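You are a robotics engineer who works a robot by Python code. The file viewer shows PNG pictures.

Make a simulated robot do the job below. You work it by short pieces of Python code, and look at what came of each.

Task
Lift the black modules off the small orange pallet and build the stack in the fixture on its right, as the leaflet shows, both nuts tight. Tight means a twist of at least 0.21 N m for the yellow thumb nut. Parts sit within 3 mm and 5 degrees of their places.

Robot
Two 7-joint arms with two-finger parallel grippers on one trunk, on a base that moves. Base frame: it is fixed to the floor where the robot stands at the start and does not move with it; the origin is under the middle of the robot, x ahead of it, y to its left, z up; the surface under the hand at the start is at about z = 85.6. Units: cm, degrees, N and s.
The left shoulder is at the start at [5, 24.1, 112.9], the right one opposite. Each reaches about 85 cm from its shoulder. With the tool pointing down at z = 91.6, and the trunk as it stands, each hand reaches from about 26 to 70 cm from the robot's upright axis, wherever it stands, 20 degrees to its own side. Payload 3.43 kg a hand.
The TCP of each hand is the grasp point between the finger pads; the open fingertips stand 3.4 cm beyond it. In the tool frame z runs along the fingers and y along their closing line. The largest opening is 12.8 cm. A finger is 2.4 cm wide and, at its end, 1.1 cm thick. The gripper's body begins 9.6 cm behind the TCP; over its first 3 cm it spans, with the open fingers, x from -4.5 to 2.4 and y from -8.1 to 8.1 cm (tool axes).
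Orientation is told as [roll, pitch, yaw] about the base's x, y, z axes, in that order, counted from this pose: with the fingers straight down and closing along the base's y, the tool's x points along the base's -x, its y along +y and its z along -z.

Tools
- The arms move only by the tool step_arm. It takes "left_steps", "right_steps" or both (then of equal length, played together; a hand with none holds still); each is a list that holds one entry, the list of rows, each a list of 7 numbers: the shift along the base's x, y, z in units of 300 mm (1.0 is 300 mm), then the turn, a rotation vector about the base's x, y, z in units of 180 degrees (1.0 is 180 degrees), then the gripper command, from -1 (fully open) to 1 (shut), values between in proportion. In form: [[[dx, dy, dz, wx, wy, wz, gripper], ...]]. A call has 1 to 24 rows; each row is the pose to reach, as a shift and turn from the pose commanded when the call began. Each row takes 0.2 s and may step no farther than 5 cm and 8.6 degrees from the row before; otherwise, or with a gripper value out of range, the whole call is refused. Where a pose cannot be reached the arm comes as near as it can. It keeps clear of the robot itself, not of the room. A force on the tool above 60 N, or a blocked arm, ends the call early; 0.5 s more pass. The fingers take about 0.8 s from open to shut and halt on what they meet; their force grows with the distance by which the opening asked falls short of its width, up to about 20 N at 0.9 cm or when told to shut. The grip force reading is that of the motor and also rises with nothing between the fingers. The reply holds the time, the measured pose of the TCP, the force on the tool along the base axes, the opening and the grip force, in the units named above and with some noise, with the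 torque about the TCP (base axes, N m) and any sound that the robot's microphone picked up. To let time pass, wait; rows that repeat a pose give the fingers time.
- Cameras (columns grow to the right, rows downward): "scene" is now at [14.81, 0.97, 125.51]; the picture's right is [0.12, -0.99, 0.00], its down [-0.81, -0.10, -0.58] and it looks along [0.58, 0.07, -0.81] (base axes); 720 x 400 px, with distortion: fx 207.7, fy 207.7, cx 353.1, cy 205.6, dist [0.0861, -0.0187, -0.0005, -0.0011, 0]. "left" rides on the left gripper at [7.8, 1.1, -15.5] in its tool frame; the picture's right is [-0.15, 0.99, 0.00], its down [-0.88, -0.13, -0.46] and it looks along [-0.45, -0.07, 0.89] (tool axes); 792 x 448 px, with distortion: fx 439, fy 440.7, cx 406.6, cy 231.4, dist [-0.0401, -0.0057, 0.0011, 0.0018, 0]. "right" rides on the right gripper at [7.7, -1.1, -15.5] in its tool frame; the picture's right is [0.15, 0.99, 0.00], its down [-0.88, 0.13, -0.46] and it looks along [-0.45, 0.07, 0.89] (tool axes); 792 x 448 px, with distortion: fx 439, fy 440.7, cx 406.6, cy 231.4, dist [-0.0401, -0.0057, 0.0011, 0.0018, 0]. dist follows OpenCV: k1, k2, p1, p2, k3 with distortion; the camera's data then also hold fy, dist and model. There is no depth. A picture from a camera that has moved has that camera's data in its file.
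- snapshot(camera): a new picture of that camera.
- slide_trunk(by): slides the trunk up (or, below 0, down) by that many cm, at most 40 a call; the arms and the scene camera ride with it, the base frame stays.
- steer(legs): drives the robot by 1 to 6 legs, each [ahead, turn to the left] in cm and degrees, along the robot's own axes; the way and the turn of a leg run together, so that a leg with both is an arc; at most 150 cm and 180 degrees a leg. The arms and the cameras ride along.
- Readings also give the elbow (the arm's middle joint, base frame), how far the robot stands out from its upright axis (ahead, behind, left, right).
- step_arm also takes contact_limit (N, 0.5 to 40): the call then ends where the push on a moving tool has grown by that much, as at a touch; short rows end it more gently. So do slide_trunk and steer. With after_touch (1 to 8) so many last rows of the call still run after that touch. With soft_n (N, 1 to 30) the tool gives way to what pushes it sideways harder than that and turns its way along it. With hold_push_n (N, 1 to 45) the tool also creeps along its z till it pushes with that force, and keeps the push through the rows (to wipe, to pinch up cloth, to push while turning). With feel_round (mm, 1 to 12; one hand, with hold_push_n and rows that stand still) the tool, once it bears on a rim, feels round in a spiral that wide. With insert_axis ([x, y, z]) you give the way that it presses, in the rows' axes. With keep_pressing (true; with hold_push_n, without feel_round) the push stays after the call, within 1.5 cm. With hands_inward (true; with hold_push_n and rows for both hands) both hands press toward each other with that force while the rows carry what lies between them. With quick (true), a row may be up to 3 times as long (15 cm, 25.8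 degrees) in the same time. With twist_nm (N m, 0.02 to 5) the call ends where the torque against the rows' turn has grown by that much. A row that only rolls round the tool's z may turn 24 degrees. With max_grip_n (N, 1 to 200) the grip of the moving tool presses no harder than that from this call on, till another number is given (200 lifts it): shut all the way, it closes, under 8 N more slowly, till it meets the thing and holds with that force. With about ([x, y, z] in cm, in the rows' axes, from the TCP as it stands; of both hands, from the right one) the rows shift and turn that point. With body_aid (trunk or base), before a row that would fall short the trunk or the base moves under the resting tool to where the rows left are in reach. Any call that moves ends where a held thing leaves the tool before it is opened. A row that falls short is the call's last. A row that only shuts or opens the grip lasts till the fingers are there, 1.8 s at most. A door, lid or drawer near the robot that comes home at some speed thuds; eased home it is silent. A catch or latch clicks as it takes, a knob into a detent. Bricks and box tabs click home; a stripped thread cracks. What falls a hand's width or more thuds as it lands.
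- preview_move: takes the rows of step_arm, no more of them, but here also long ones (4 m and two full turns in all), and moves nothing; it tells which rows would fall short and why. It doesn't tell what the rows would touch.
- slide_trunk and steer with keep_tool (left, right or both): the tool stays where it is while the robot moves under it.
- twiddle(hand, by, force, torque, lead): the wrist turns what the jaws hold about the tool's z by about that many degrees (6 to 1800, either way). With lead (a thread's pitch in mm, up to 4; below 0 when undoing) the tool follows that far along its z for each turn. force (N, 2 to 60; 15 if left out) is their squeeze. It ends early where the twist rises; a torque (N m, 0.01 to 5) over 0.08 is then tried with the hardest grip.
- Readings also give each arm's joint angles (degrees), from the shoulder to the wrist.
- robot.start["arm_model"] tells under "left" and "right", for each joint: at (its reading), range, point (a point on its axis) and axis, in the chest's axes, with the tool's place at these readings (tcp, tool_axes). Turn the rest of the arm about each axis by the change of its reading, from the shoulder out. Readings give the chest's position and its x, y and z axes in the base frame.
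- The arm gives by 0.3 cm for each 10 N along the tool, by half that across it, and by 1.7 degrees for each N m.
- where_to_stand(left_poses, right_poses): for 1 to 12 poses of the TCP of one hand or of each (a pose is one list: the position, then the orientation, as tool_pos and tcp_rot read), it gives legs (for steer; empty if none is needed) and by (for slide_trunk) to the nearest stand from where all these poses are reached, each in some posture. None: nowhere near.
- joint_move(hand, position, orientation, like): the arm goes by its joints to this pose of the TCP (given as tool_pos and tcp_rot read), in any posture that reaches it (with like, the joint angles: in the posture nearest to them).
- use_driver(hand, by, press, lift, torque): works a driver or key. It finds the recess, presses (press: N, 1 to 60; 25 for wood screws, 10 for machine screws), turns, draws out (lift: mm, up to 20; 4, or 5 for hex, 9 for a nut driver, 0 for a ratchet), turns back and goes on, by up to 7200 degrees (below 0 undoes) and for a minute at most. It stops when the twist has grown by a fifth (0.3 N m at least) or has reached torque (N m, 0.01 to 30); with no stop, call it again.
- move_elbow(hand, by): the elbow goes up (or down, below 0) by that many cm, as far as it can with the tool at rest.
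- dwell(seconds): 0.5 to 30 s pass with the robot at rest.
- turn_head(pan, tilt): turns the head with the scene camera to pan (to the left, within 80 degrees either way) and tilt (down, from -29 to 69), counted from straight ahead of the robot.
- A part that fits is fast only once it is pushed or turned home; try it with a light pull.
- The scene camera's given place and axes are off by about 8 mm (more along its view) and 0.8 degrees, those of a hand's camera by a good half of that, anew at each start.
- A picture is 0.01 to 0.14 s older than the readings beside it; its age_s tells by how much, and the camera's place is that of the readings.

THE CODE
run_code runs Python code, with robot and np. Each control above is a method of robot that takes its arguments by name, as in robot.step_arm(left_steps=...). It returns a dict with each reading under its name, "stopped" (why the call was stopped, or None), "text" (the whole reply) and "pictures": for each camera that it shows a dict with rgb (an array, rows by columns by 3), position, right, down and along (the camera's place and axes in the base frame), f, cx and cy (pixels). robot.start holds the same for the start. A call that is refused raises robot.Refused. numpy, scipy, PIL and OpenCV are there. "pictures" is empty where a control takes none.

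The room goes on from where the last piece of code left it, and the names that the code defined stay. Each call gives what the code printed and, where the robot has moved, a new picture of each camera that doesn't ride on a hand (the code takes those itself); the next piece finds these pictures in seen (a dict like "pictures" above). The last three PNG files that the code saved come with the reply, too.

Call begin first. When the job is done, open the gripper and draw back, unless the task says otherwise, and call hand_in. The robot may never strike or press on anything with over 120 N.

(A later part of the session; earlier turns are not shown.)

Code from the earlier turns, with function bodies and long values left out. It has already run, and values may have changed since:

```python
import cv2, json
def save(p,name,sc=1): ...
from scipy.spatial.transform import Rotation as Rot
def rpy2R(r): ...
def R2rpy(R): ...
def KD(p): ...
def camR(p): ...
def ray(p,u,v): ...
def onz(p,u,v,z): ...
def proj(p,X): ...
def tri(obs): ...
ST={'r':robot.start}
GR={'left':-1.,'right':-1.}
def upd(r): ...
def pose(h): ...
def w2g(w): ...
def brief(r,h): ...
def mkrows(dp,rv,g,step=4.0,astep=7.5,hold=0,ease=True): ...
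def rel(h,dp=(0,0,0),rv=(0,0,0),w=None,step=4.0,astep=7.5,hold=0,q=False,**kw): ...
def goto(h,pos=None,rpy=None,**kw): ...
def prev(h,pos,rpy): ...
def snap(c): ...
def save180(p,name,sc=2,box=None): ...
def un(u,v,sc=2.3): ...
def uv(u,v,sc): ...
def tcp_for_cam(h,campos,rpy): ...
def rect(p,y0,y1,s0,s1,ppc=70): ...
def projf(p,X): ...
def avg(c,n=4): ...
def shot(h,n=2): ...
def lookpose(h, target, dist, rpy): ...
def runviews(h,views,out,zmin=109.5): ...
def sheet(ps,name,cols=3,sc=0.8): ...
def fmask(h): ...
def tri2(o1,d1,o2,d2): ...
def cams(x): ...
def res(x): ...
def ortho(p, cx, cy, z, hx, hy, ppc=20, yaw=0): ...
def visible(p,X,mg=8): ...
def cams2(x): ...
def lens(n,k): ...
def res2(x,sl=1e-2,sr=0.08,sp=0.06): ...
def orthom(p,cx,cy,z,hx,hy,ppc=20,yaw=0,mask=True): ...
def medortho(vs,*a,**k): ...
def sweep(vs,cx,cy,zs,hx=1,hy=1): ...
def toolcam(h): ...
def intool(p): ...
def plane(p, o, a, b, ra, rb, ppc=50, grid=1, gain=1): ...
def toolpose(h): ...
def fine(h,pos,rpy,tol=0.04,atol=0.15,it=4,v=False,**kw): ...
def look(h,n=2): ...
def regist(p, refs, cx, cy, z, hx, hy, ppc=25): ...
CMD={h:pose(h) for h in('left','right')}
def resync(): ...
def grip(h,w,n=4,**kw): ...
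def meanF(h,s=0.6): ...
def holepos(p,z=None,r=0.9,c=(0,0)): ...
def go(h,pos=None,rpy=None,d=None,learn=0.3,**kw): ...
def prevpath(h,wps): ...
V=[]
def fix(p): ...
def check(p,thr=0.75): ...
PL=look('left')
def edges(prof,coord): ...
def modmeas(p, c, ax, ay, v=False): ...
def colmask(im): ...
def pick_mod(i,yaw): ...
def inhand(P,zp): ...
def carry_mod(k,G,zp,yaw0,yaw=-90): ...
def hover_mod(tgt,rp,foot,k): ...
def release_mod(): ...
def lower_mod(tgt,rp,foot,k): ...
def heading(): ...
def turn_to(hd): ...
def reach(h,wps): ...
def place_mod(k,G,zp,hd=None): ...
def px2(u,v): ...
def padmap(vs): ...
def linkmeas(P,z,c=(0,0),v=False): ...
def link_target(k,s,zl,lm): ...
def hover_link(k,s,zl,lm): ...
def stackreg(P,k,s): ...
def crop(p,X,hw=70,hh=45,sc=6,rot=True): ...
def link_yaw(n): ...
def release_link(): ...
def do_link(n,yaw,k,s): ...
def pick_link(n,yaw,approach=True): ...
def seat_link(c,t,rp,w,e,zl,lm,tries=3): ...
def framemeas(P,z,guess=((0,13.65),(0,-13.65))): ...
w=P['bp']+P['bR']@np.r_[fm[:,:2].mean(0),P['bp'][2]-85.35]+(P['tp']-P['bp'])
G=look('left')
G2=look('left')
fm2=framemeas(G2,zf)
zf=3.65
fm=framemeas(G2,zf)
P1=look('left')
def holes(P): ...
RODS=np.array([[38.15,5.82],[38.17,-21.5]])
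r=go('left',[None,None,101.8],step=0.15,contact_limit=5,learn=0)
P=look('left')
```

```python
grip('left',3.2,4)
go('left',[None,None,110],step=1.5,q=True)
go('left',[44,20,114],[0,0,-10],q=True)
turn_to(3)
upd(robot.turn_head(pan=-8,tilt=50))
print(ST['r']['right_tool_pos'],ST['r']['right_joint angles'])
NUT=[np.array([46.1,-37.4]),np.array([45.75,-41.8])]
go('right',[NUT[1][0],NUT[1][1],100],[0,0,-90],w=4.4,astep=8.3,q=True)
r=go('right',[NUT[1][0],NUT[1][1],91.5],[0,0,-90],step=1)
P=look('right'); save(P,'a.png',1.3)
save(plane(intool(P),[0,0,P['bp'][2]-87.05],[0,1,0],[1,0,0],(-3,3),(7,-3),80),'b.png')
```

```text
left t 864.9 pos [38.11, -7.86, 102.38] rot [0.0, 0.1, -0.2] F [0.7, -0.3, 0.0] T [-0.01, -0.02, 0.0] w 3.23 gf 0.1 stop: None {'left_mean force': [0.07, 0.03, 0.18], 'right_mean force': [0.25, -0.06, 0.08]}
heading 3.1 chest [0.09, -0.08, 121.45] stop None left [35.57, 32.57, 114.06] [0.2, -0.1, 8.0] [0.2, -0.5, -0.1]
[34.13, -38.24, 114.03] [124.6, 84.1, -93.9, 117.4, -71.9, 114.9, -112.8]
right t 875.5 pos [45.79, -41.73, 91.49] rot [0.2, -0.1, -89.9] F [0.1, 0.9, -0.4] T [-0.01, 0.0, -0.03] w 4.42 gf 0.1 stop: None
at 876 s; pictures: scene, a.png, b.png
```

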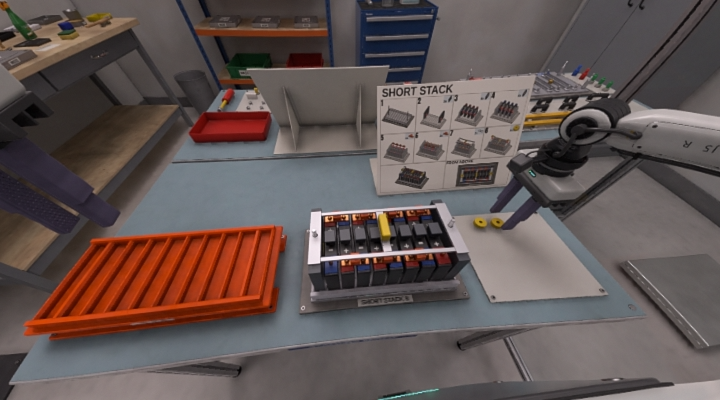

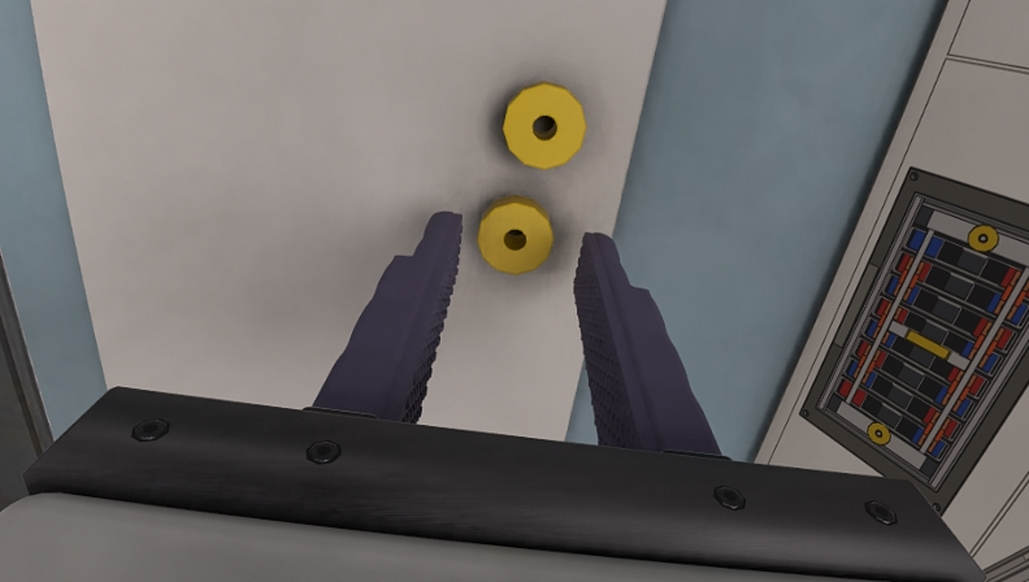

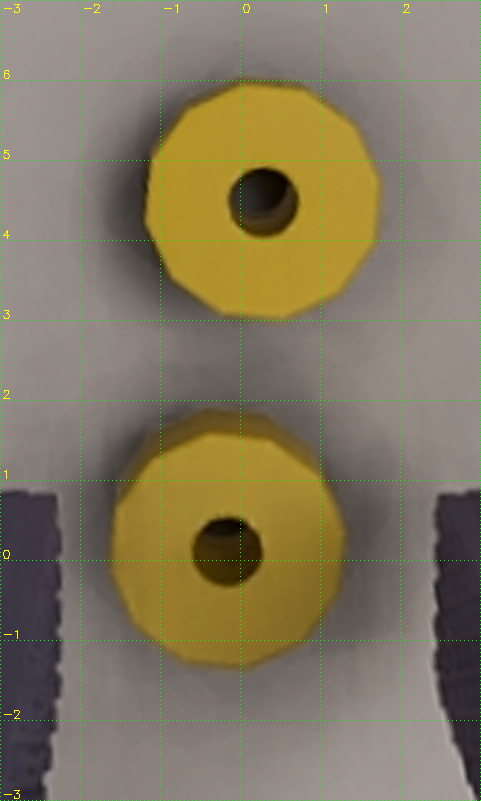

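```python
def nutmeas(P,z,c=(0,0)):
    ppc=60;r=2.0
    im=plane(intool(P),[c[0],c[1],z],[1,0,0],[0,1,0],(-r,r),(-r,r),ppc,grid=0).astype(np.float32)
    g=im[...,0]; A=np.linspace(-r,r,g.shape[0]); AA,BB=np.meshgrid(A,A)
    thr=0.72*np.median(g[(np.hypot(AA,BB)>0.8)&(np.hypot(AA,BB)<1.05)])
    m=((g<thr)&(np.hypot(AA,BB)<0.9)).astype(np.uint8)
    n,lab,st,ce=cv2.connectedComponentsWithStats(m); k=1+np.argmax(st[1:,4])
    cc=ce[k]/ppc-r; dia=np.sqrt(st[k,4]/np.pi)*2/ppc
    yl=cv2.GaussianBlur(im[...,1]-im[...,2],(0,0),1)
    th=np.radians(np.arange(100,260,1.)); rr=np.linspace(1.1,1.8,71); R=[]
    for a in th:
        pr=cv2.remap(yl,((cc[0]+rr*np.cos(a)+r)*ppc).astype(np.float32)[None],((cc[1]+rr*np.sin(a)+r)*ppc).astype(np.float32)[None],cv2.INTER_LINEAR)[0]
        R.append(rr[np.argmin(np.gradient(pr))])
    R=np.array(R); Xd=np.c_[np.ones(len(th)),np.cos(th),np.sin(th),np.cos(12*th),np.sin(12*th)]
    co=np.linalg.lstsq(Xd,R,rcond=None)[0]
    flat=(np.degrees(np.arctan2(-co[4],-co[3]))/12+15)%30-15
    return cc+np.array(c),round(dia,2),round(flat,1)
def pick_nut(P):
    z=P['bp'][2]-87.05; m=nutmeas(P,z); print('nut',m)
    w=P['bp']+P['bR']@np.r_[m[0],z]+(P['tp']-P['bp']); yw=R2rpy(P['bR'])[2]-m[2]
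    go('right',[w[0],w[1],91.0],[0,0,yw],step=0.3,q=True)
    P=look('right'); print('again',nutmeas(P,P['bp'][2]-87.05))
    r=go('right',[w[0],w[1],89.3],[0,0,yw],step=0.3,contact_limit=4); assert not r['stopped']
    grip('right',0,6)
    G=look('right'); zn=G['bp'][2]-87.05; print('gripped',zn,nutmeas(G,zn),R2rpy(G['bR']))
    go('right',d=[0,0,2],step=0.5,q=True)
    G=look('right'); m=nutmeas(G,zn); print('lifted',m)
    return G,zn,m[0]
G,zn,nm=pick_nut(P)
save(plane(intool(G),[0,0,zn],[0,1,0],[1,0,0],(-3,3),(3,-3),80),'b.png')
save(np.hstack([crop(p,X,30,30,9,False) for p,X in((P1,[38.15,5.82,99.7]),(P1,[38.17,-21.5,99.7]),(PL,[38.15,5.82,99.7]))]),'a.png')
```

```text
nut (array([ 0.11, -0.16]), np.float64(0.88), np.float64(5.5))
again (array([-0.03, -0.07]), np.float64(0.88), np.float64(0.7))
right t 878.9 pos [45.52, -41.48, 89.48] rot [0.1, -0.1, -95.2] F [0.2, -1.0, 0.0] T [0.01, -0.03, -0.01] w 4.42 gf 0.0 stop: None 
right t 880.7 pos [45.52, -41.48, 89.47] rot [0.1, 0.0, -95.5] F [0.7, -0.2, 0.2] T [0.02, 0.02, 0.01] w 2.81 gf 19.5 stop: None {'left_mean force': [0.01, 0.09, 0.14], 'right_mean force': [-0.03, -0.08, -0.09]}
gripped 2.3435733010950486 (array([-0.06,  0.06]), np.float64(0.89), np.float64(1.1)) [  0.15  -0.   -95.53]
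lifted (array([-0.11,  0.06]), np.float64(0.84), np.float64(0.7))
at 883 s; pictures: scene, b.png, a.png
```

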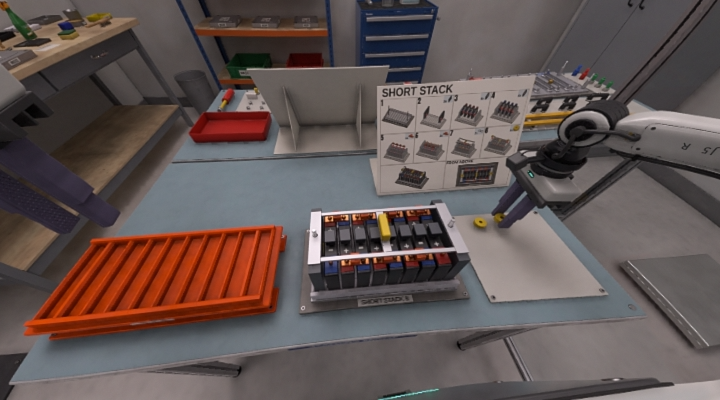

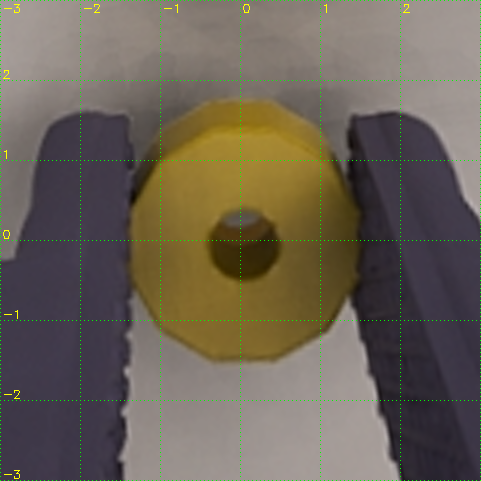

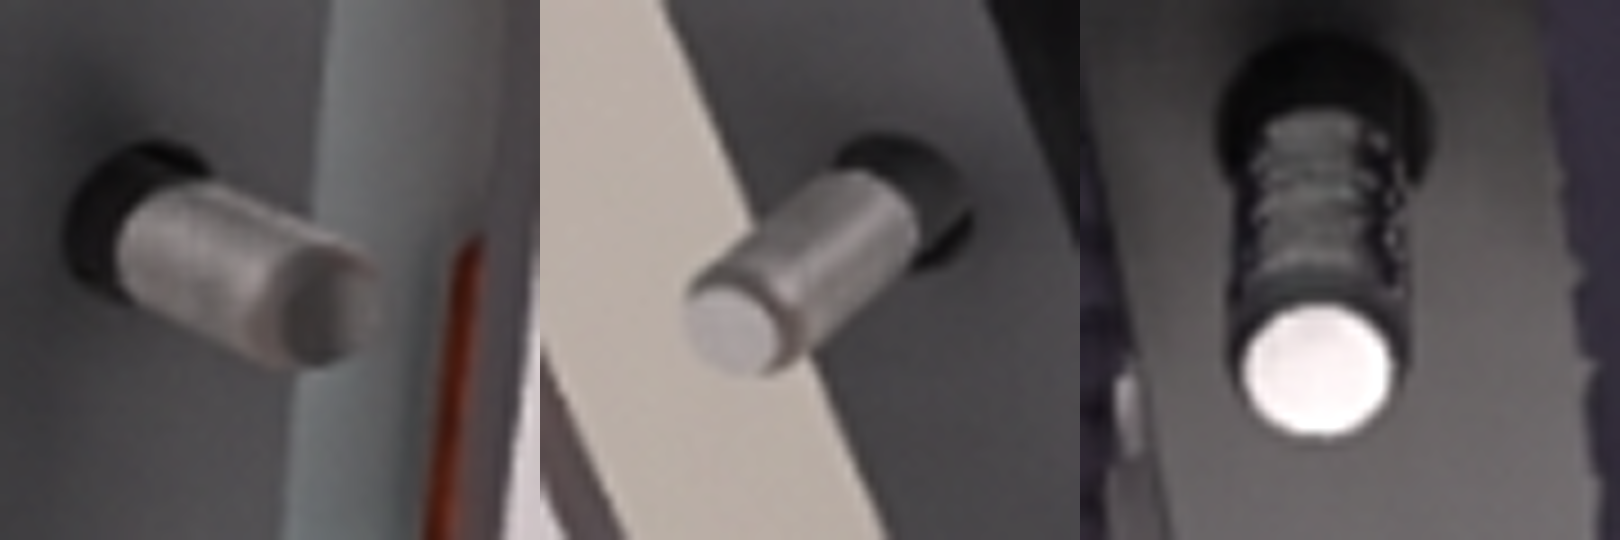

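```python
nm=np.array([-0.06,0.06])
def nutw(P): return P['bp']+P['bR']@np.r_[nm,zn+1.5]
def rodmeas(P,c):
    e=regist(P,V,c[0],c[1],100.65,.36,.36); return e
go('right',[None,None,109],step=2.5,q=True)
assert reach('right',[[38.1,-21.56,109,0,0,0],[38.1,-21.56,102,0,0,0],[38.1,-21.56,104,0,0,-140],[38.1,-21.56,104,0,0,-179]])
r=go('right',[38.11,-21.56,110],[0,0,0],astep=8.3); print(r['right_joint angles'],[v for k,v in r.items() if 'allow' in k])
P1=look('right'); print(rodmeas(P1,RODS[1]),nutw(P1)); check(P1)
go('right',[38.11,-21.56,105.1],[0,0,0],step=0.5)
P=look('right'); print(nutw(P)); e=check(P)
sheet([P1,P],'a.png',1,1.4)
```

```text
right t 887.7 pos [38.14, -21.48, 109.9] rot [-0.1, 0.2, -0.2] F [-0.3, -0.5, -0.4] T [0.03, -0.02, -0.01] w 2.81 gf 19.5 stop: None 
[114.3, 57.3, -94.3, 119.7, -70.4, 97.5, -113.5] [[300.0, -60.0]]
[-0.02 -0.03  0.81] [ 38.17 -21.44 106.  ]
   label [ 0.   -0.09  0.95]
   sNL [-0.01 -0.17  0.82]
   mat [-0.04 -0.04  0.79]
   rodR [-0.02 -0.03  0.81]
right t 890.6 pos [38.22, -21.63, 105.07] rot [-0.2, 0.2, -0.2] F [0.9, -0.2, 0.3] T [-0.01, 0.01, 0.02] w 2.81 gf 20.2 stop: None 
[ 38.25 -21.49 101.2 ]
   label [ 0.05 -0.09  0.93]
at 891 s; pictures: scene, a.png
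```

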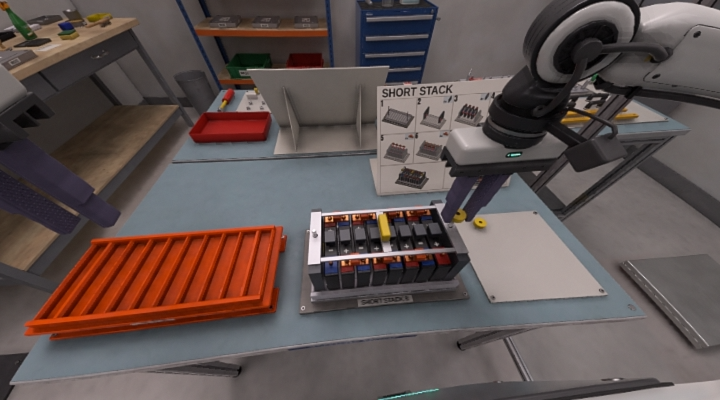

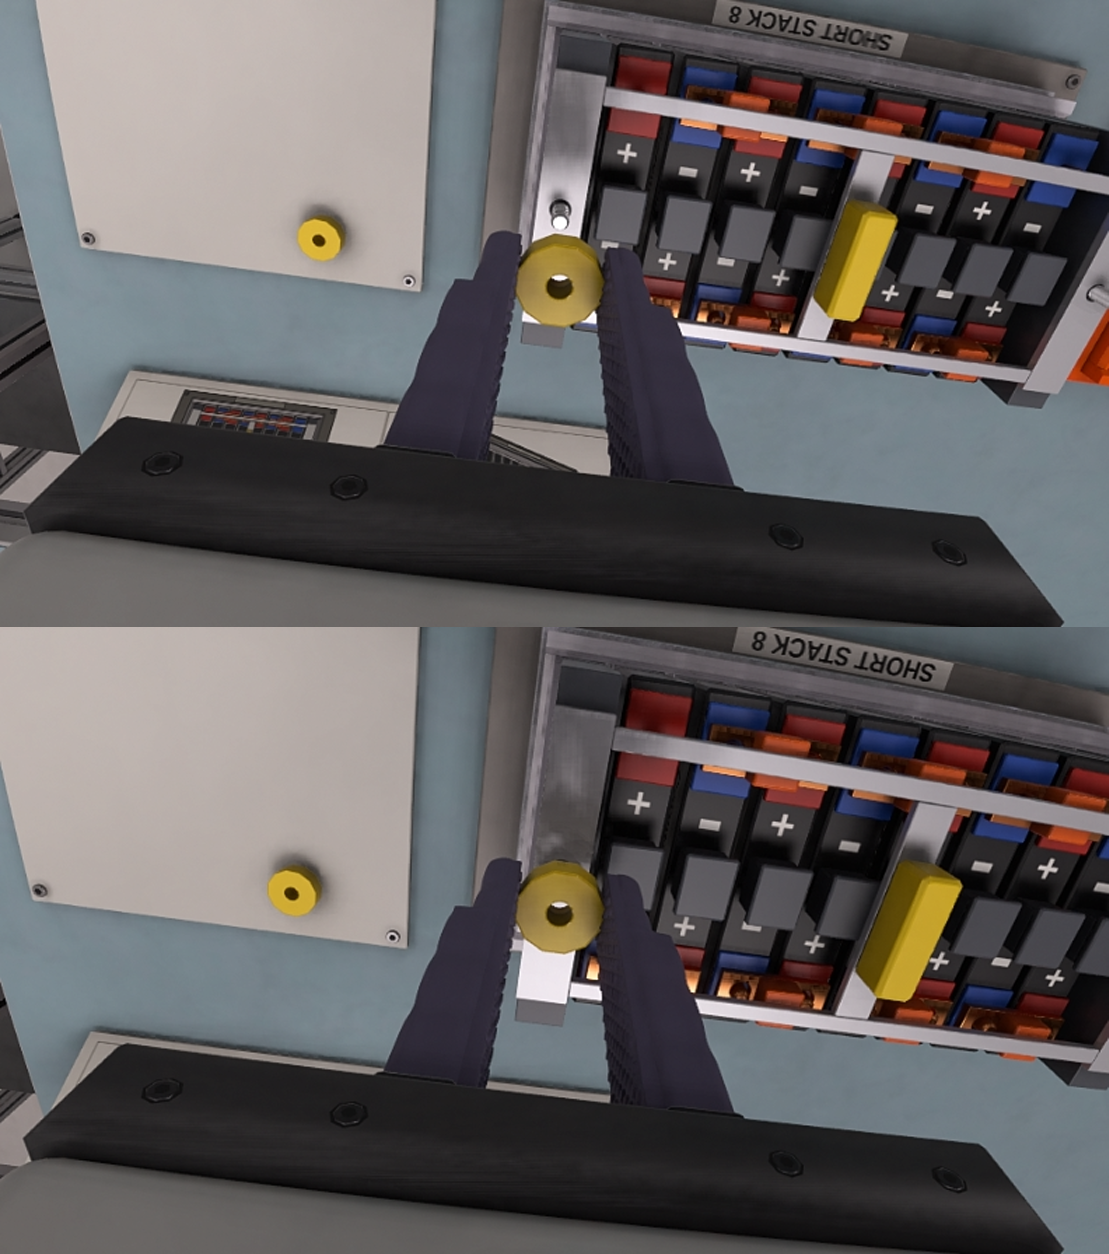

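```python
r=go('right',[None,None,103.3],step=0.1,contact_limit=4,learn=0)
P=look('right'); print(nutw(P),meanF('right'))
save(crop(P,nutw(P),80,60,5,False),'a.png')
```

```text
right t 895.1 pos [38.21, -21.6, 103.26] rot [-0.2, 0.2, -0.2] F [0.8, 0.0, -0.5] T [0.0, -0.01, 0.04] w 2.81 gf 20.2 stop: None 
[ 38.28 -21.45  99.46] (array([-0.12, -0.07, -0.19]), array([0.01, 0.01, 0.03]))
at 896 s; pictures: scene, a.png
```

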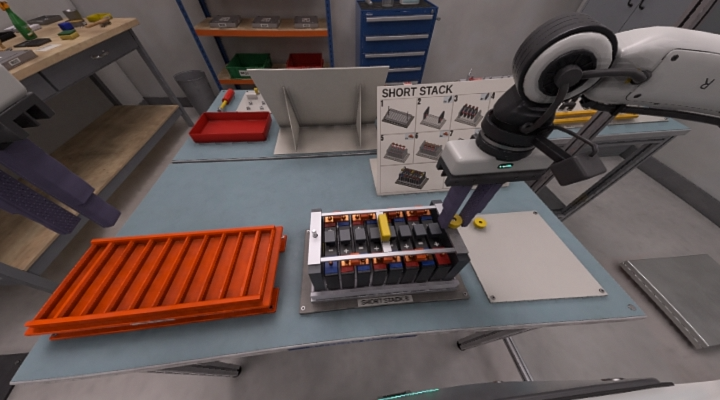

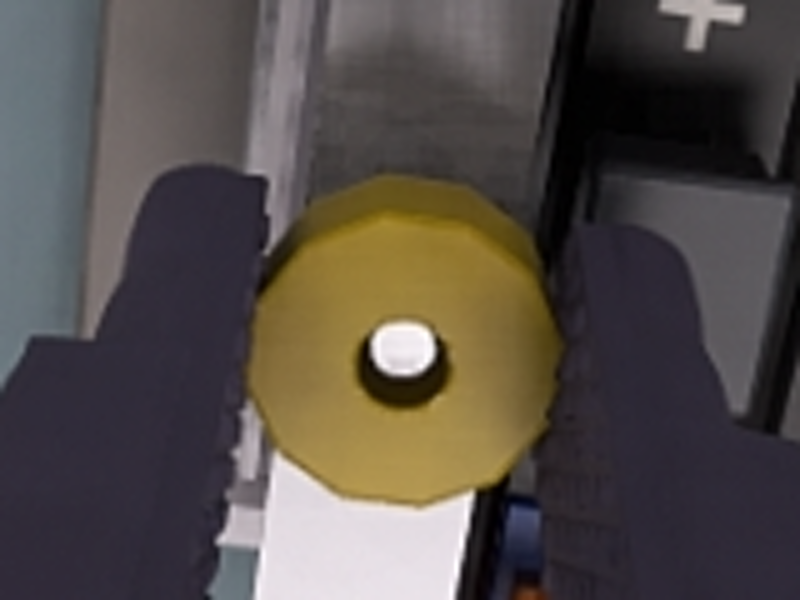

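```python
r=go('right',[None,None,102.3],step=0.1,contact_limit=4,learn=0)
P=look('right'); print(nutw(P),meanF('right'))
save(crop(P,nutw(P),80,60,5,False),'a.png')
```

```text
right t 897.8 pos [38.12, -21.61, 103.18] rot [-0.1, 0.2, -0.2] F [0.3, 0.4, -0.5] T [-0.02, -0.01, 0.01] w 2.78 gf 20.0 stop: stopped in row 5 (right hand): the force on the tool changed by as much as was asked; the commanded pose now lies on the row's line, as far along as the tool got 
[ 38.26 -21.43  99.3 ] (array([ 0.21, -0.08,  0.01]), array([ 0.01, -0.01,  0.02]))
at 899 s; pictures: scene, a.png
```

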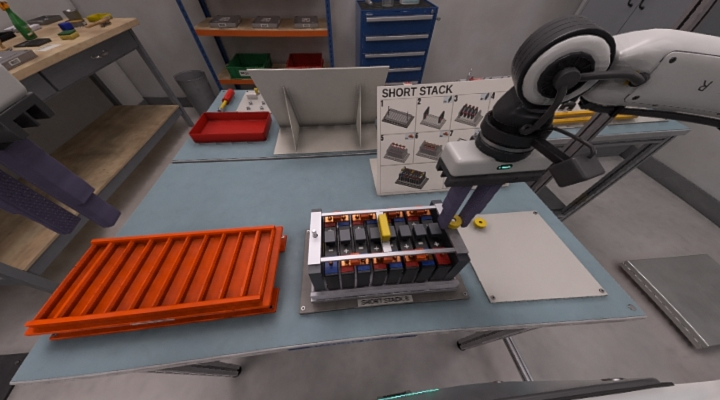

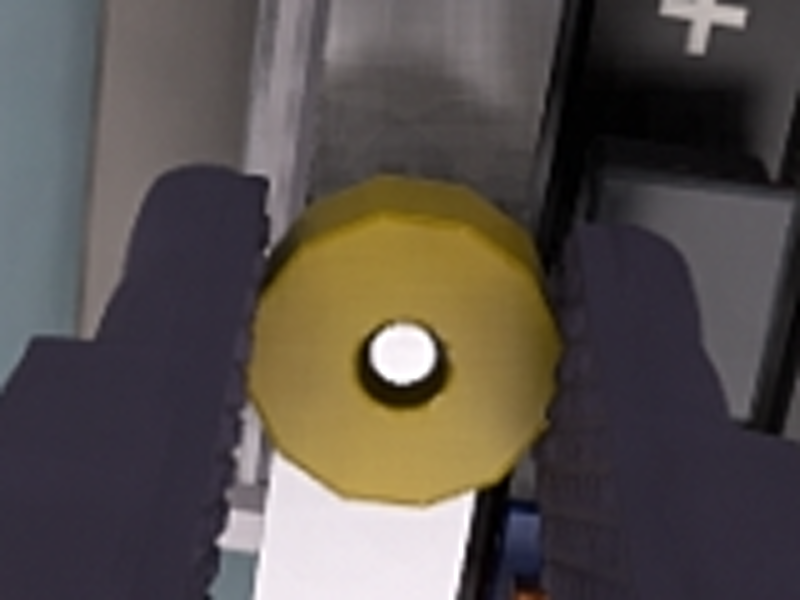

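```python
def spin(h,deg,astep=8,**kw):
    # deg>0: clockwise seen from above (about the tool's z)
    n=int(np.ceil(abs(deg)/astep)); assert n<=24
    z=CMD[h][1][:,2]
    rows=[[0,0,0]+[float(a) for a in z*deg*(i/n)/180]+[GR[h]] for i in range(1,n+1)]
    r=upd(robot.step_arm(**{h+'_steps':[rows]},**kw)); brief(r,h); CMD[h]=pose(h)
    return r
for i in range(2):
    r=spin('right',135,hold_push_n=3,twist_nm=0.15)
    if r['stopped']: break
print(r['text'])
P=look('right'); print(nutw(P)); save(crop(P,nutw(P),80,60,5,False),'a.png')
```

```text
right t 902.7 pos [38.16, -21.59, 103.13] rot [-0.1, 0.2, -135.0] F [3.0, -0.9, 2.2] T [-0.03, 0.02, 0.03] w 2.78 gf 19.3 stop: None 
right t 906.5 pos [38.05, -21.52, 103.15] rot [-0.1, -0.3, 89.7] F [2.4, -1.0, 3.7] T [0.02, -0.05, 0.03] w 2.72 gf 19.9 stop: None 
time_s: 906.5
left_tool_pos: [35.59, 32.64, 114.11]
left_tcp_rot: [0.2, -0.1, 8.1]
left_wrist_force: [-0.5, 0.2, 0.1]
left_ft_torque: [0.0, -0.01, 0.01]
left_grip_width: 3.23
left_grip_force: 0.1
left_joint angles: [125.2, 65.5, -100.4, 113.9, 112.1, -103.9, 54.8]
left_elbow: [14.54, 52.31, 129.56]
right_tool_pos: [38.05, -21.52, 103.15]
right_tcp_rot: [-0.1, -0.3, 89.7]
right_wrist_force: [2.4, -1.0, 3.7]
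right_ft_torque: [0.02, -0.05, 0.03]
right_grip_width: 2.72
right_grip_force: 19.9
right_joint angles: [105.4, 59.4, -97.3, 123.8, -80.1, 90.4, 157.3]
right_elbow: [24.63, -48.29, 125.76]
right joints allow a turn about the tool's z of: [10.0, -330.0]
trunk travel left (down, up): [-38.7, 1.4]
robot x, y, heading: [-0.22, -0.03, 3.0]
stands out: [43.5, 28.0, 58.0, 55.9]
chest position: [0.08, -0.02, 121.41]
chest axes: [[0.9986, 0.0538, -0.0002], [-0.0538, 0.9986, 0.0], [0.0002, 0.0, 1.0]]
head pan, tilt: [-7.9, 49.9]
[ 38.12 -21.28  99.28]
at 907 s; pictures: scene, a.png
```

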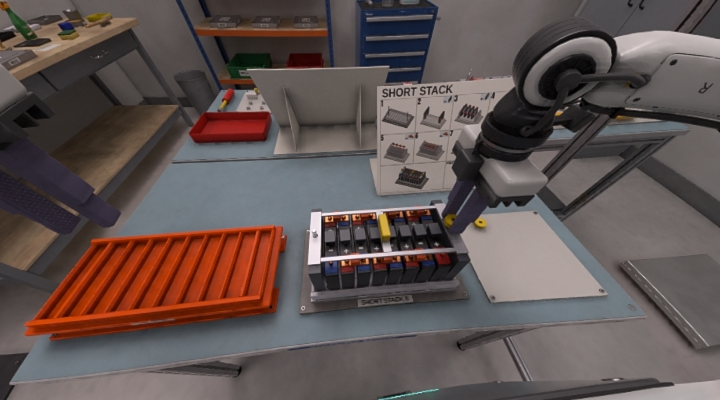

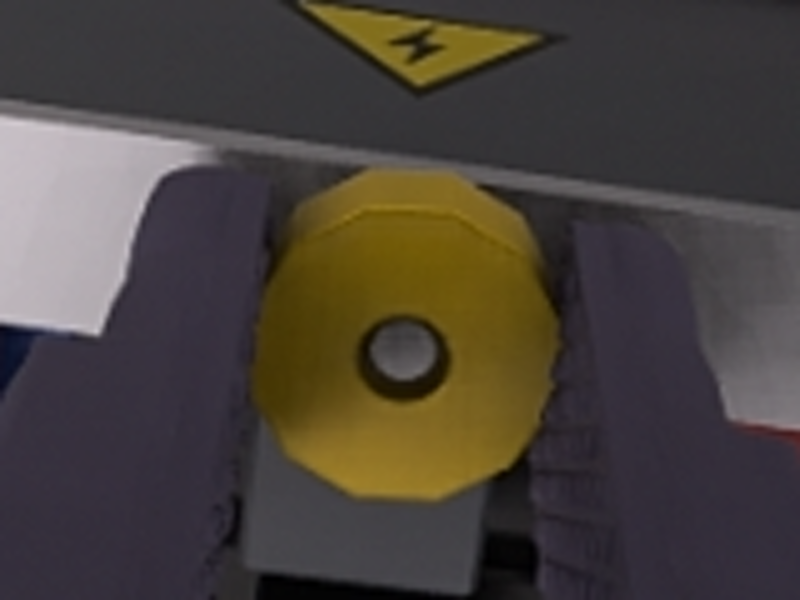

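```python
print(meanF('right'))
for i in range(3):
    r=go('right',d=[0,0,0.1],step=0.05,learn=0,q=True); F=meanF('right'); print(pose('right')[0],F)
    if F[0][2]<-2.5: break
```

```text
(array([ 3.18, -0.85,  2.89]), array([-0.07, -0.06,  0.01]))
[ 38.05 -21.52 103.16] (array([0.89, 0.08, 0.48]), array([ 0.02,  0.01, -0.02]))
[ 38.06 -21.53 103.16] (array([ 0.8 ,  2.79, -2.8 ]), array([ 0.04,  0.01, -0.02]))
at 910 s; pictures: scene
```

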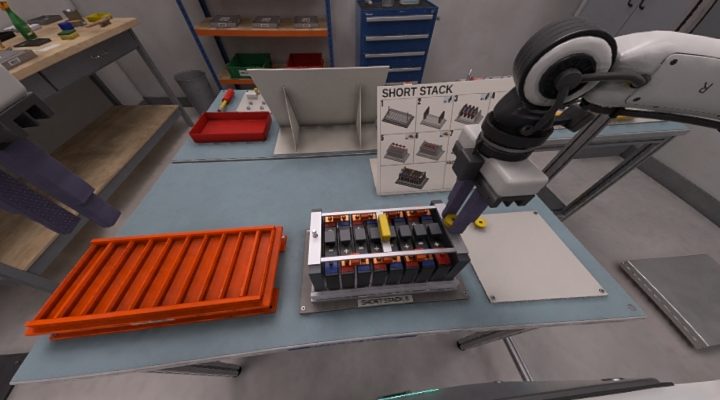

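```python
go('right',d=[0,0,-0.1],learn=0,q=True)
grip('right',3.9,4)
spin('right',-135,astep=12); spin('right',-135,astep=12)
go('right',[38.15,-21.58,103.1],[0,0,0],step=0.1)
P=look('right'); print(nutmeas(P,P['bp'][2]-100.75))
r=upd(robot.twiddle(hand='right',by=720,lead=1.25,force=15,torque=0.28)); resync(); print(r['text'])
P=look('right'); save(crop(P,[38.2,-21.5,100],80,60,5,False),'a.png')
```

```text
right t 911.7 pos [38.06, -21.52, 103.16] rot [0.2, -0.4, 90.0] F [0.0, 0.2, -0.3] T [0.01, 0.02, 0.01] w 3.93 gf 0.2 stop: None {'left_mean force': [-0.23, 0.04, -0.04], 'right_mean force': [0.13, 0.15, -0.05]}
right t 914.5 pos [38.06, -21.52, 103.17] rot [-0.1, 0.0, -134.8] F [0.0, 0.8, 0.4] T [-0.02, -0.03, 0.04] w 3.93 gf 0.0 stop: None 
right t 917.2 pos [38.09, -21.51, 103.2] rot [0.4, 0.2, 0.0] F [0.4, 0.7, -0.5] T [0.03, -0.01, 0.04] w 3.93 gf 0.1 stop: None 
right t 917.7 pos [38.27, -21.73, 102.95] rot [-0.2, 0.2, 0.0] F [0.4, -0.7, 0.1] T [0.02, 0.0, -0.01] w 3.93 gf 0.0 stop: None 
(array([-0.05,  0.14]), np.float64(0.66), np.float64(-4.2))
time_s: 956.1
left_tool_pos: [35.57, 32.64, 114.12]
left_tcp_rot: [0.2, -0.1, 8.1]
left_wrist_force: [-0.1, 0.1, -0.2]
left_mean force: [-0.14, -0.1, 0.21]
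left_ft_torque: [-0.01, 0.0, -0.01]
left_grip_width: 3.23
left_grip_force: 0.0
left_joint angles: [125.4, 65.4, -100.2, 113.7, 112.4, -104.2, 54.7]
left_elbow: [14.29, 52.26, 129.4]
right_tool_pos: [38.15, -21.8, 102.68]
right_tcp_rot: [0.0, -0.6, 179.9]
right_wrist_force: [0.2, 0.1, 0.9]
right_mean force: [0.01, 0.26, 0.01]
right_ft_torque: [0.02, 0.01, 0.0]
right_grip_width: 4.2
right_grip_force: 0.0
right_joint angles: [73.1, 55.5, -59.7, 123.2, -88.7, 109.0, 68.7]
right_elbow: [26.08, -47.36, 116.49]
trunk travel left (down, up): [-38.7, 1.4]
robot x, y, heading: [-0.22, -0.03, 3.0]
stands out: [47.2, 28.0, 58.0, 55.5]
chest position: [0.07, -0.0, 121.25]
chest axes: [[0.9986, 0.0537, 0.0], [-0.0537, 0.9986, 0.0], [0.0, 0.0, 1.0]]
head pan, tilt: [-7.9, 49.9]
fingers rolled: 720.0
strokes: 5
at 957 s; pictures: scene, a.png
```

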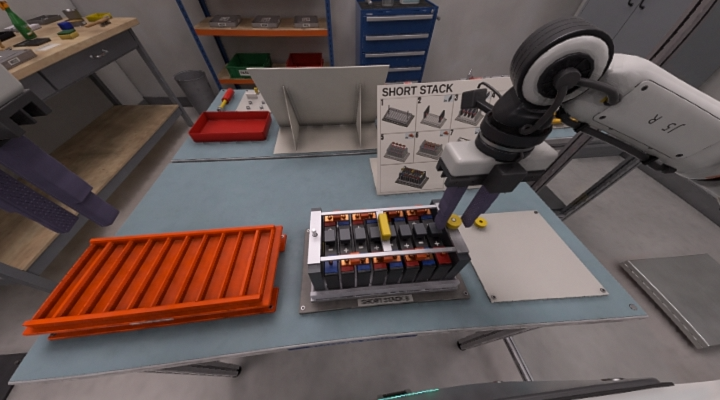

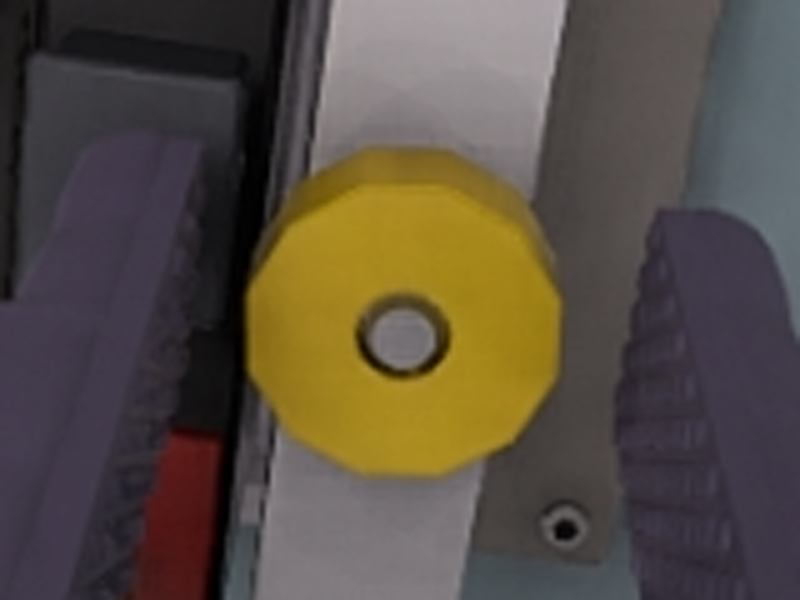

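```python
def nutout(P,ztop):
    z=P['bp'][2]-ztop; ppc=60;r=2.1
    im=plane(intool(P),[0,0,z],[1,0,0],[0,1,0],(-r,r),(-r,r),ppc,grid=0).astype(np.float32)
    yl=(im[...,1]-im[...,2])/(im[...,1]+10); m=yl>0.3; A=np.linspace(-r,r,m.shape[0]); AA,BB=np.meshgrid(A,A)
    hole=(~m)&(np.hypot(AA,BB)<0.9)
    far=AA[m].min(); y0,y1=BB[m].min(),BB[m].max()
    return np.array([far+1.47,(y0+y1)/2]),round(y1-y0,2),np.array([AA[hole].mean(),BB[hole].mean()])
def centre_on_nut(ztop,z):
    for i in range(3):
        P=look('right'); m=nutout(P,ztop); print('nut in tool',m,P['tp'])
        if abs(m[0]-[0,0.04]).max()<0.08 and abs(P['tp'][2]-z)<0.12: break
        d=P['bR']@np.r_[m[0]-[0,0.04],0]
        yw=R2rpy(CMD['right'][1])[2]
        go('right',[None,None,z],[0,0,yw],d=[0.7*d[0],0.7*d[1],0],step=0.08,q=True,learn=0)
centre_on_nut(100.5,102.8)
r=upd(robot.twiddle(hand='right',by=1080,lead=1.25,force=15,torque=0.28)); resync()
def rep(r): brief(r,'right'); print([l for l in r['text'].split('\n') if not l.startswith(('left','right_','time','trunk','robot x','stands','chest','head'))])
rep(r)
P=look('right'); save(crop(P,[38.2,-21.5,100],80,60,5,False),'a.png')
```

```text
nut in tool (array([ 0.02, -0.08]), np.float64(3.05), array([ 0.01, -0.06])) [ 38.15 -21.79 102.68]
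nut in tool (array([-0.06,  0.02]), np.float64(3.08), array([-0.05,  0.05])) [ 38.2  -21.6  102.98]
nut in tool (array([-0.06,  0.02]), np.float64(3.08), array([-0.05,  0.05])) [ 38.19 -21.6  102.98]
right t 1004.2 pos [38.16, -21.65, 102.73] rot [0.1, -0.6, -102.3] F [-0.4, -0.4, -0.1] T [0.01, 0.01, -0.01] w 4.23 gf 0.2 stop: the twist at the wrist rose to the torque asked for {'left_mean force': [0.07, -0.12, -0.22], 'right_mean force': [-0.17, -0.2, 0.05]}
['fingers rolled: 482.0', 'strokes: 5', 'stopped: the twist at the wrist rose to the torque asked for']
at 1005 s; pictures: scene, a.png
```

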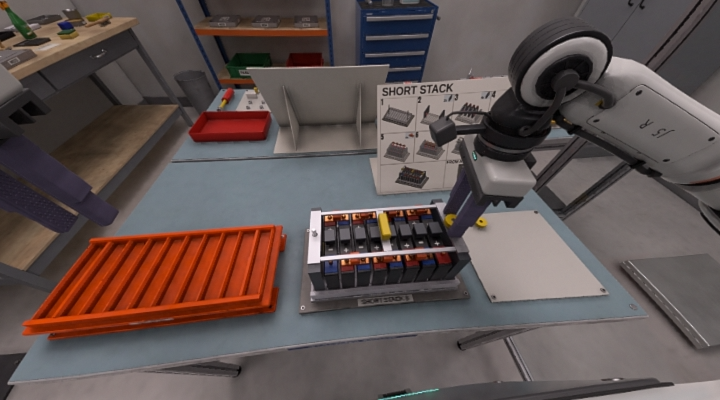

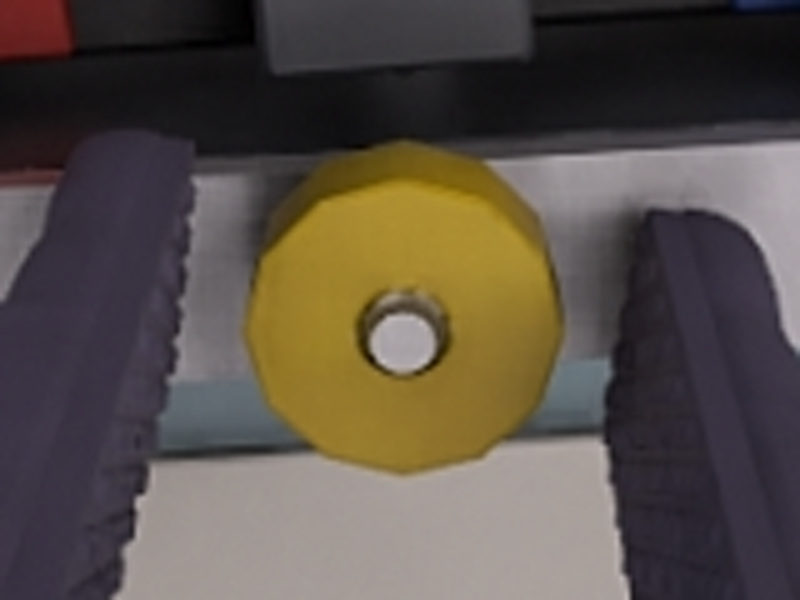

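```python
def flatang(P,ztop):
    z=P['bp'][2]-ztop; cc=nutout(P,ztop)[0]; ppc=60;r=2.0
    im=plane(intool(P),[cc[0],cc[1],z],[1,0,0],[0,1,0],(-r,r),(-r,r),ppc,grid=0).astype(np.float32)
    yl=cv2.GaussianBlur((im[...,1]-im[...,2])/(im[...,1]+10),(0,0),1)
    th=np.radians(np.arange(120,240,1.)); rr=np.linspace(1.2,1.75,111); R=[]
    for a in th:
        pr=cv2.remap(yl,((rr*np.cos(a)+r)*ppc).astype(np.float32)[None],((rr*np.sin(a)+r)*ppc).astype(np.float32)[None],cv2.INTER_LINEAR)[0]
        R.append(rr[np.argmin(np.gradient(pr))])
    Xd=np.c_[np.ones(len(th)),np.cos(th),np.sin(th),np.cos(12*th),np.sin(12*th)]
    co=np.linalg.lstsq(Xd,np.array(R),rcond=None)[0]
    f=(np.degrees(np.arctan2(-co[4],-co[3]))/12+15)%30-15
    return f,(R2rpy(P['bR'])[2]-f)%30
def Tz(n=6):
    return np.mean([upd(robot.dwell(seconds=0.5))['right_ft_torque'][2] for i in range(n)])
def verify_torque(ztop=100.3,goal=0.26):
    P=look('right'); f,w0=flatang(P,ztop); print('flat',f,'world phase',w0)
    yw=R2rpy(P['bR'])[2]-f
    go('right',None,[0,0,yw],q=True,learn=0)
    t0=Tz(); grip('right',0,5); print('zero',t0,'gripped',Tz()-t0)
    for i in range(14):
        yw-=1.0; go('right',None,[0,0,yw],q=True,learn=0)
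        t=Tz(4)-t0; r=ST['r']; print(round(yw,1),r['right_tcp_rot'][2],round(t,3),r['right_wrist_force'],r['right_grip_width'],[ (k,v) for k,v in r.items() if 'sound' in k])
        if t>goal: break
    print('held',Tz(6)-t0)
    grip('right',4.2,4)
    P=look('right'); print('world phase after',flatang(P,ztop)[1],'before',w0)
verify_torque()
```

```text
flat 8.346299970387541 world phase 9.427621517509237
right t 1010.8 pos [38.16, -21.65, 102.72] rot [0.1, 0.0, -110.5] F [0.8, 0.3, 0.6] T [0.04, 0.0, 0.03] w 2.82 gf 19.6 stop: None {'left_mean force': [0.1, -0.15, 0.31], 'right_mean force': [0.17, 0.01, 0.1]}
zero 0.011666666666666667 gripped 0.008333333333333333
-111.6 -111.5 0.083 [0.2, 0.8, -0.1] 2.82 []
-112.6 -112.2 0.083 [0.1, 0.3, 0.3] 2.82 []
-113.6 -112.9 0.071 [-0.1, -0.1, 0.9] 2.82 []
-114.6 -114.2 0.116 [0.5, 0.6, -0.9] 2.82 []
-115.6 -114.9 0.111 [0.6, 0.7, -0.1] 2.82 []
-116.6 -116.3 0.096 [-0.3, 0.4, 0.5] 2.82 []
-117.6 -117.0 0.098 [0.9, 0.8, -0.3] 2.82 []
-118.6 -118.2 0.096 [0.3, -0.5, 0.9] 2.82 []
-119.6 -119.1 0.103 [-0.3, 0.3, -0.1] 2.82 []
-120.6 -120.1 0.086 [0.0, -0.7, 0.1] 2.82 []
-121.6 -121.2 0.106 [0.6, -0.4, 0.1] 2.82 []
-122.6 -122.1 0.111 [-0.4, 0.0, -1.7] 2.82 []
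-123.6 -123.2 0.108 [0.6, 0.1, -0.2] 2.82 []
-124.6 -124.0 0.098 [-0.1, -0.2, -0.4] 2.82 []
held 0.08166666666666665
right t 1053.5 pos [38.16, -21.65, 102.72] rot [0.1, 0.0, -124.5] F [-0.4, -0.2, -0.2] T [-0.01, -0.04, -0.01] w 4.22 gf 0.0 stop: None {'left_mean force': [-0.03, 0.0, -0.03], 'right_mean force': [0.26, -0.06, 0.17]}
world phase after 27.746492044816677 before 9.427621517509237
at 1054 s; pictures: scene
```

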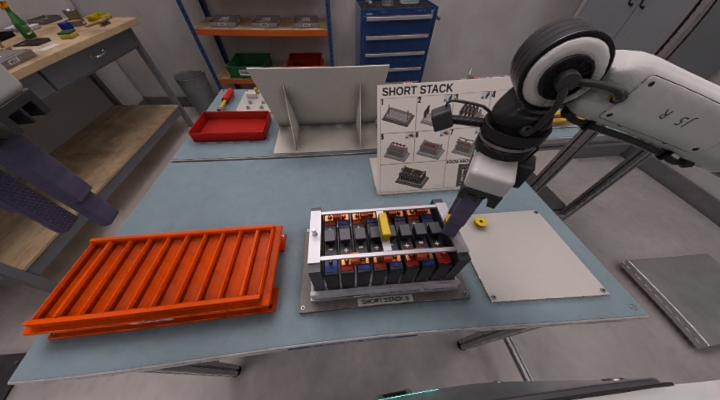

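```python
def tighten(ztop=100.3,goal=0.27,stepdeg=5,nmax=24):
    P=look('right'); f,w0=flatang(P,ztop); print('flat',f,'world phase',w0)
    spin('right',f) if abs(f)>1.5 else None
    t0=Tz(); grip('right',0,5); tot=0
    for i in range(nmax):
        z=CMD['right'][1][:,2]
        rows=[[0,0,0]+[float(a) for a in z*stepdeg*(j/3)/180]+[1.0] for j in(1,2,3)]
        r=upd(robot.step_arm(right_steps=[rows])); CMD['right']=(CMD['right'][0],Rot.from_rotvec(z*stepdeg,degrees=True).as_matrix()@CMD['right'][1]); tot+=stepdeg
        ti=r['right_ft_torque'][2]-t0; t=Tz(3)-t0
        print(tot,r['right_tcp_rot'][2],round(ti,2),round(t,3),r['right_wrist_force'],r['right_grip_width'],r['stopped'] or '',[l for l in r['text'].split('\n') if 'sound' in l or 'hear' in l] or '')
        if t>goal or r['stopped']: break
    return t0,t
t0,t=tighten(nmax=16)
P=look('right'); print(flatang(P,100.3)); save(crop(P,[38.2,-21.5,100],80,60,5,False),'a.png')
```

```text
flat -1.9196063158865648 world phase 27.428129502603596
right t 1055.0 pos [38.16, -21.65, 102.72] rot [0.1, 0.0, -122.6] F [0.5, -0.3, 0.0] T [0.0, -0.01, -0.05] w 4.22 gf 0.0 stop: None 
right t 1059.6 pos [38.16, -21.65, 102.72] rot [0.1, 0.0, -122.6] F [0.4, -0.9, 0.2] T [0.01, 0.03, -0.03] w 2.8 gf 19.6 stop: None {'left_mean force': [0.21, -0.28, -0.2], 'right_mean force': [-0.26, 0.18, 0.0]}
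5 -126.5 0.28 0.142 [-0.7, 0.2, 0.4] 2.8  
10 -131.8 0.3 0.122 [0.8, 0.0, 1.2] 2.8  
15 -136.7 0.38 0.128 [0.8, -0.1, 0.1] 2.8  
20 -141.7 0.43 0.132 [0.3, -0.2, 0.2] 2.8  
25 -146.4 0.37 0.145 [0.6, -0.3, 0.0] 2.8  
30 -151.5 0.31 0.195 [0.9, -0.4, -0.4] 2.87  
35 -156.9 0.32 0.138 [0.4, -0.8, -0.1] 2.89  
40 -161.9 0.33 0.128 [-0.3, -0.6, -0.4] 2.86  
45 -166.9 0.24 0.138 [-0.3, 0.0, -1.3] 2.92  
50 -171.7 0.26 0.125 [0.4, 0.1, 0.2] 2.91  
55 -177.0 0.16 0.128 [-0.3, -2.1, 0.5] 2.91  
60 177.9 0.08 0.075 [0.8, -2.5, 0.7] 2.83  
65 172.7 0.03 -0.048 [-0.5, -0.8, 0.1] 2.74  
70 168.4 0.36 0.148 [0.2, 0.0, 0.0] 2.7  
75 163.3 0.37 0.175 [-4.0, -0.9, -0.2] 2.7  
80 158.5 0.43 0.162 [-0.1, 0.9, 0.1] 2.69  
(np.float64(-8.439860139148175), np.float64(16.377389714396912))
at 1097 s; pictures: scene, a.png
```

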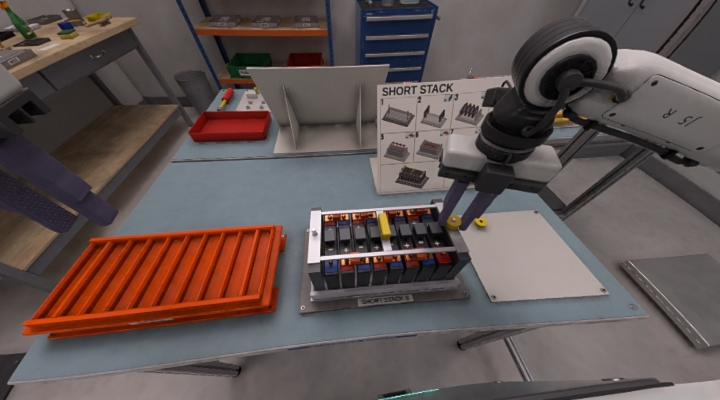

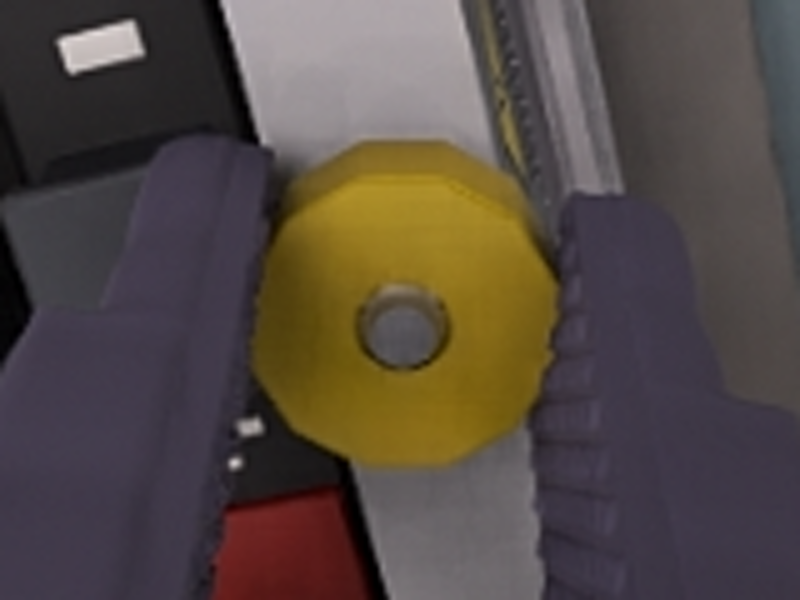

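```python
def extras(r): return {k:v for k,v in r.items() if not k.startswith(('left','right','time','trunk','robot x','stands','chest','head','text','pictures'))}
def proof(ztop=100.3,lim=0.22):
    P=look('right',4); f,w0=flatang(P,ztop)
    if abs(f)>1.0: spin('right',f)
    P=look('right',4); f,w0=flatang(P,ztop); print('flat',f,'phase',w0)
    t0=Tz(4); grip('right',0,5)
    z=CMD['right'][1][:,2]
    rows=[[0,0,0]+[float(a) for a in z*1.0*j/180]+[1.0] for j in range(1,9)]
    y0=ST['r']['right_tcp_rot'][2]
    r=upd(robot.step_arm(right_steps=[rows],twist_nm=lim)); resync()
    print('turned',y0-r['right_tcp_rot'][2],'Tz',r['right_ft_torque'][2]-t0,extras(r))
    grip('right',4.2,4)
    P=look('right',4); print('phase after',flatang(P,ztop)[1],'before',w0)
r=grip('right',4.2,4); print(extras(r))
proof(lim=0.25)
```

```text
right t 1098.5 pos [38.13, -21.65, 102.72] rot [-0.2, 0.1, 157.4] F [-0.6, -0.4, 0.2] T [0.0, 0.02, -0.02] w 4.23 gf 0.0 stop: None {'left_mean force': [0.04, -0.04, 0.09], 'right_mean force': [-0.14, -0.01, -0.01]}
{'stopped': None}
right t 1099.6 pos [38.14, -21.67, 102.73] rot [-0.2, 0.2, 166.6] F [0.7, -0.3, 0.5] T [0.01, 0.0, -0.01] w 4.23 gf 0.1 stop: None 
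flat -2.2060026681649916 phase 18.772724391550156
right t 1103.7 pos [38.13, -21.66, 102.73] rot [-0.2, 0.2, 166.5] F [0.0, 0.2, -0.4] T [0.01, -0.02, 0.01] w 2.78 gf 19.9 stop: None {'left_mean force': [0.06, -0.13, 0.04], 'right_mean force': [0.01, 0.16, 0.14]}
turned 6.199999999999989 Tz -0.0825 {'stopped': 'stopped in row 8 (right hand): the torque grew by the amount asked; the commanded pose is now the measured one', 'stopped in row 8 (right hand)': 'the torque grew by the amount asked; the commanded pose is now the measured one'}
right t 1106.9 pos [38.11, -21.64, 102.73] rot [-0.1, 0.1, 160.6] F [-0.3, -1.4, 0.0] T [0.01, 0.01, 0.0] w 4.17 gf 0.1 stop: None {'left_mean force': [-0.02, -0.02, -0.05], 'right_mean force': [-0.12, -0.04, 0.04]}
phase after 17.586202677914912 before 18.772724391550156
at 1107 s; pictures: scene
```

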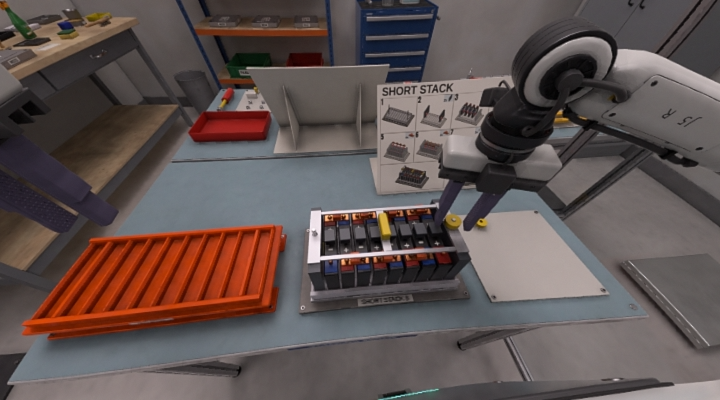

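```python
go('right',[38.15,-21.6,109],step=1.2,q=True)
go('right',[44,-34,109],[0,0,-90],astep=8.3,q=True); print(ST['r']['right_joint angles'],ST['r']['right_elbow'])
assert reach('right',[[45.9,-37.2,100,0,0,-90],[45.9,-37.2,89.3,0,0,-90]])
go('right',[46.0,-37.2,99],[0,0,-90],w=4.4,q=True)
r=go('right',[46.0,-37.2,91.5],[0,0,-90],step=1)
P=look('right')
G,zn,nm=pick_nut(P)
print(nutout(G,G['bp'][2]-zn))
save(plane(intool(G),[0,0,zn],[0,1,0],[1,0,0],(-3,3),(3,-3),80),'b.png')
```

```text
[91.1, 67.6, -70.8, 104.3, -84.2, 109.4, -49.3] [21.47, -51.05, 122.3]
right t 1115.6 pos [45.92, -37.25, 91.49] rot [0.0, 0.1, -89.7] F [-0.4, -0.7, 0.0] T [0.03, 0.0, 0.02] w 4.41 gf 0.2 stop: None 
nut (array([0.04, 0.08]), np.float64(0.89), np.float64(5.6))
again (array([0.  , 0.12]), np.float64(0.89), np.float64(-0.3))
right t 1119.0 pos [46.02, -37.29, 89.24] rot [0.0, -0.1, -95.5] F [-0.6, 0.0, -0.5] T [-0.01, 0.03, 0.01] w 4.41 gf 0.0 stop: None 
right t 1120.7 pos [46.01, -37.28, 89.27] rot [-0.1, 0.0, -95.1] F [-0.8, -0.1, -0.3] T [0.01, -0.02, 0.0] w 2.78 gf 20.5 stop: None {'left_mean force': [0.14, -0.24, -0.09], 'right_mean force': [-0.09, -0.08, 0.06]}
gripped 2.1649463537875846 (array([0.07, 0.05]), np.float64(0.88), np.float64(0.8)) [ -0.05   0.   -95.06]
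lifted (array([0.01, 0.06]), np.float64(0.81), np.float64(0.6))
(array([0.1 , 0.06]), np.float64(2.85), array([ 0.38, -0.  ]))
at 1123 s; pictures: scene, b.png
```

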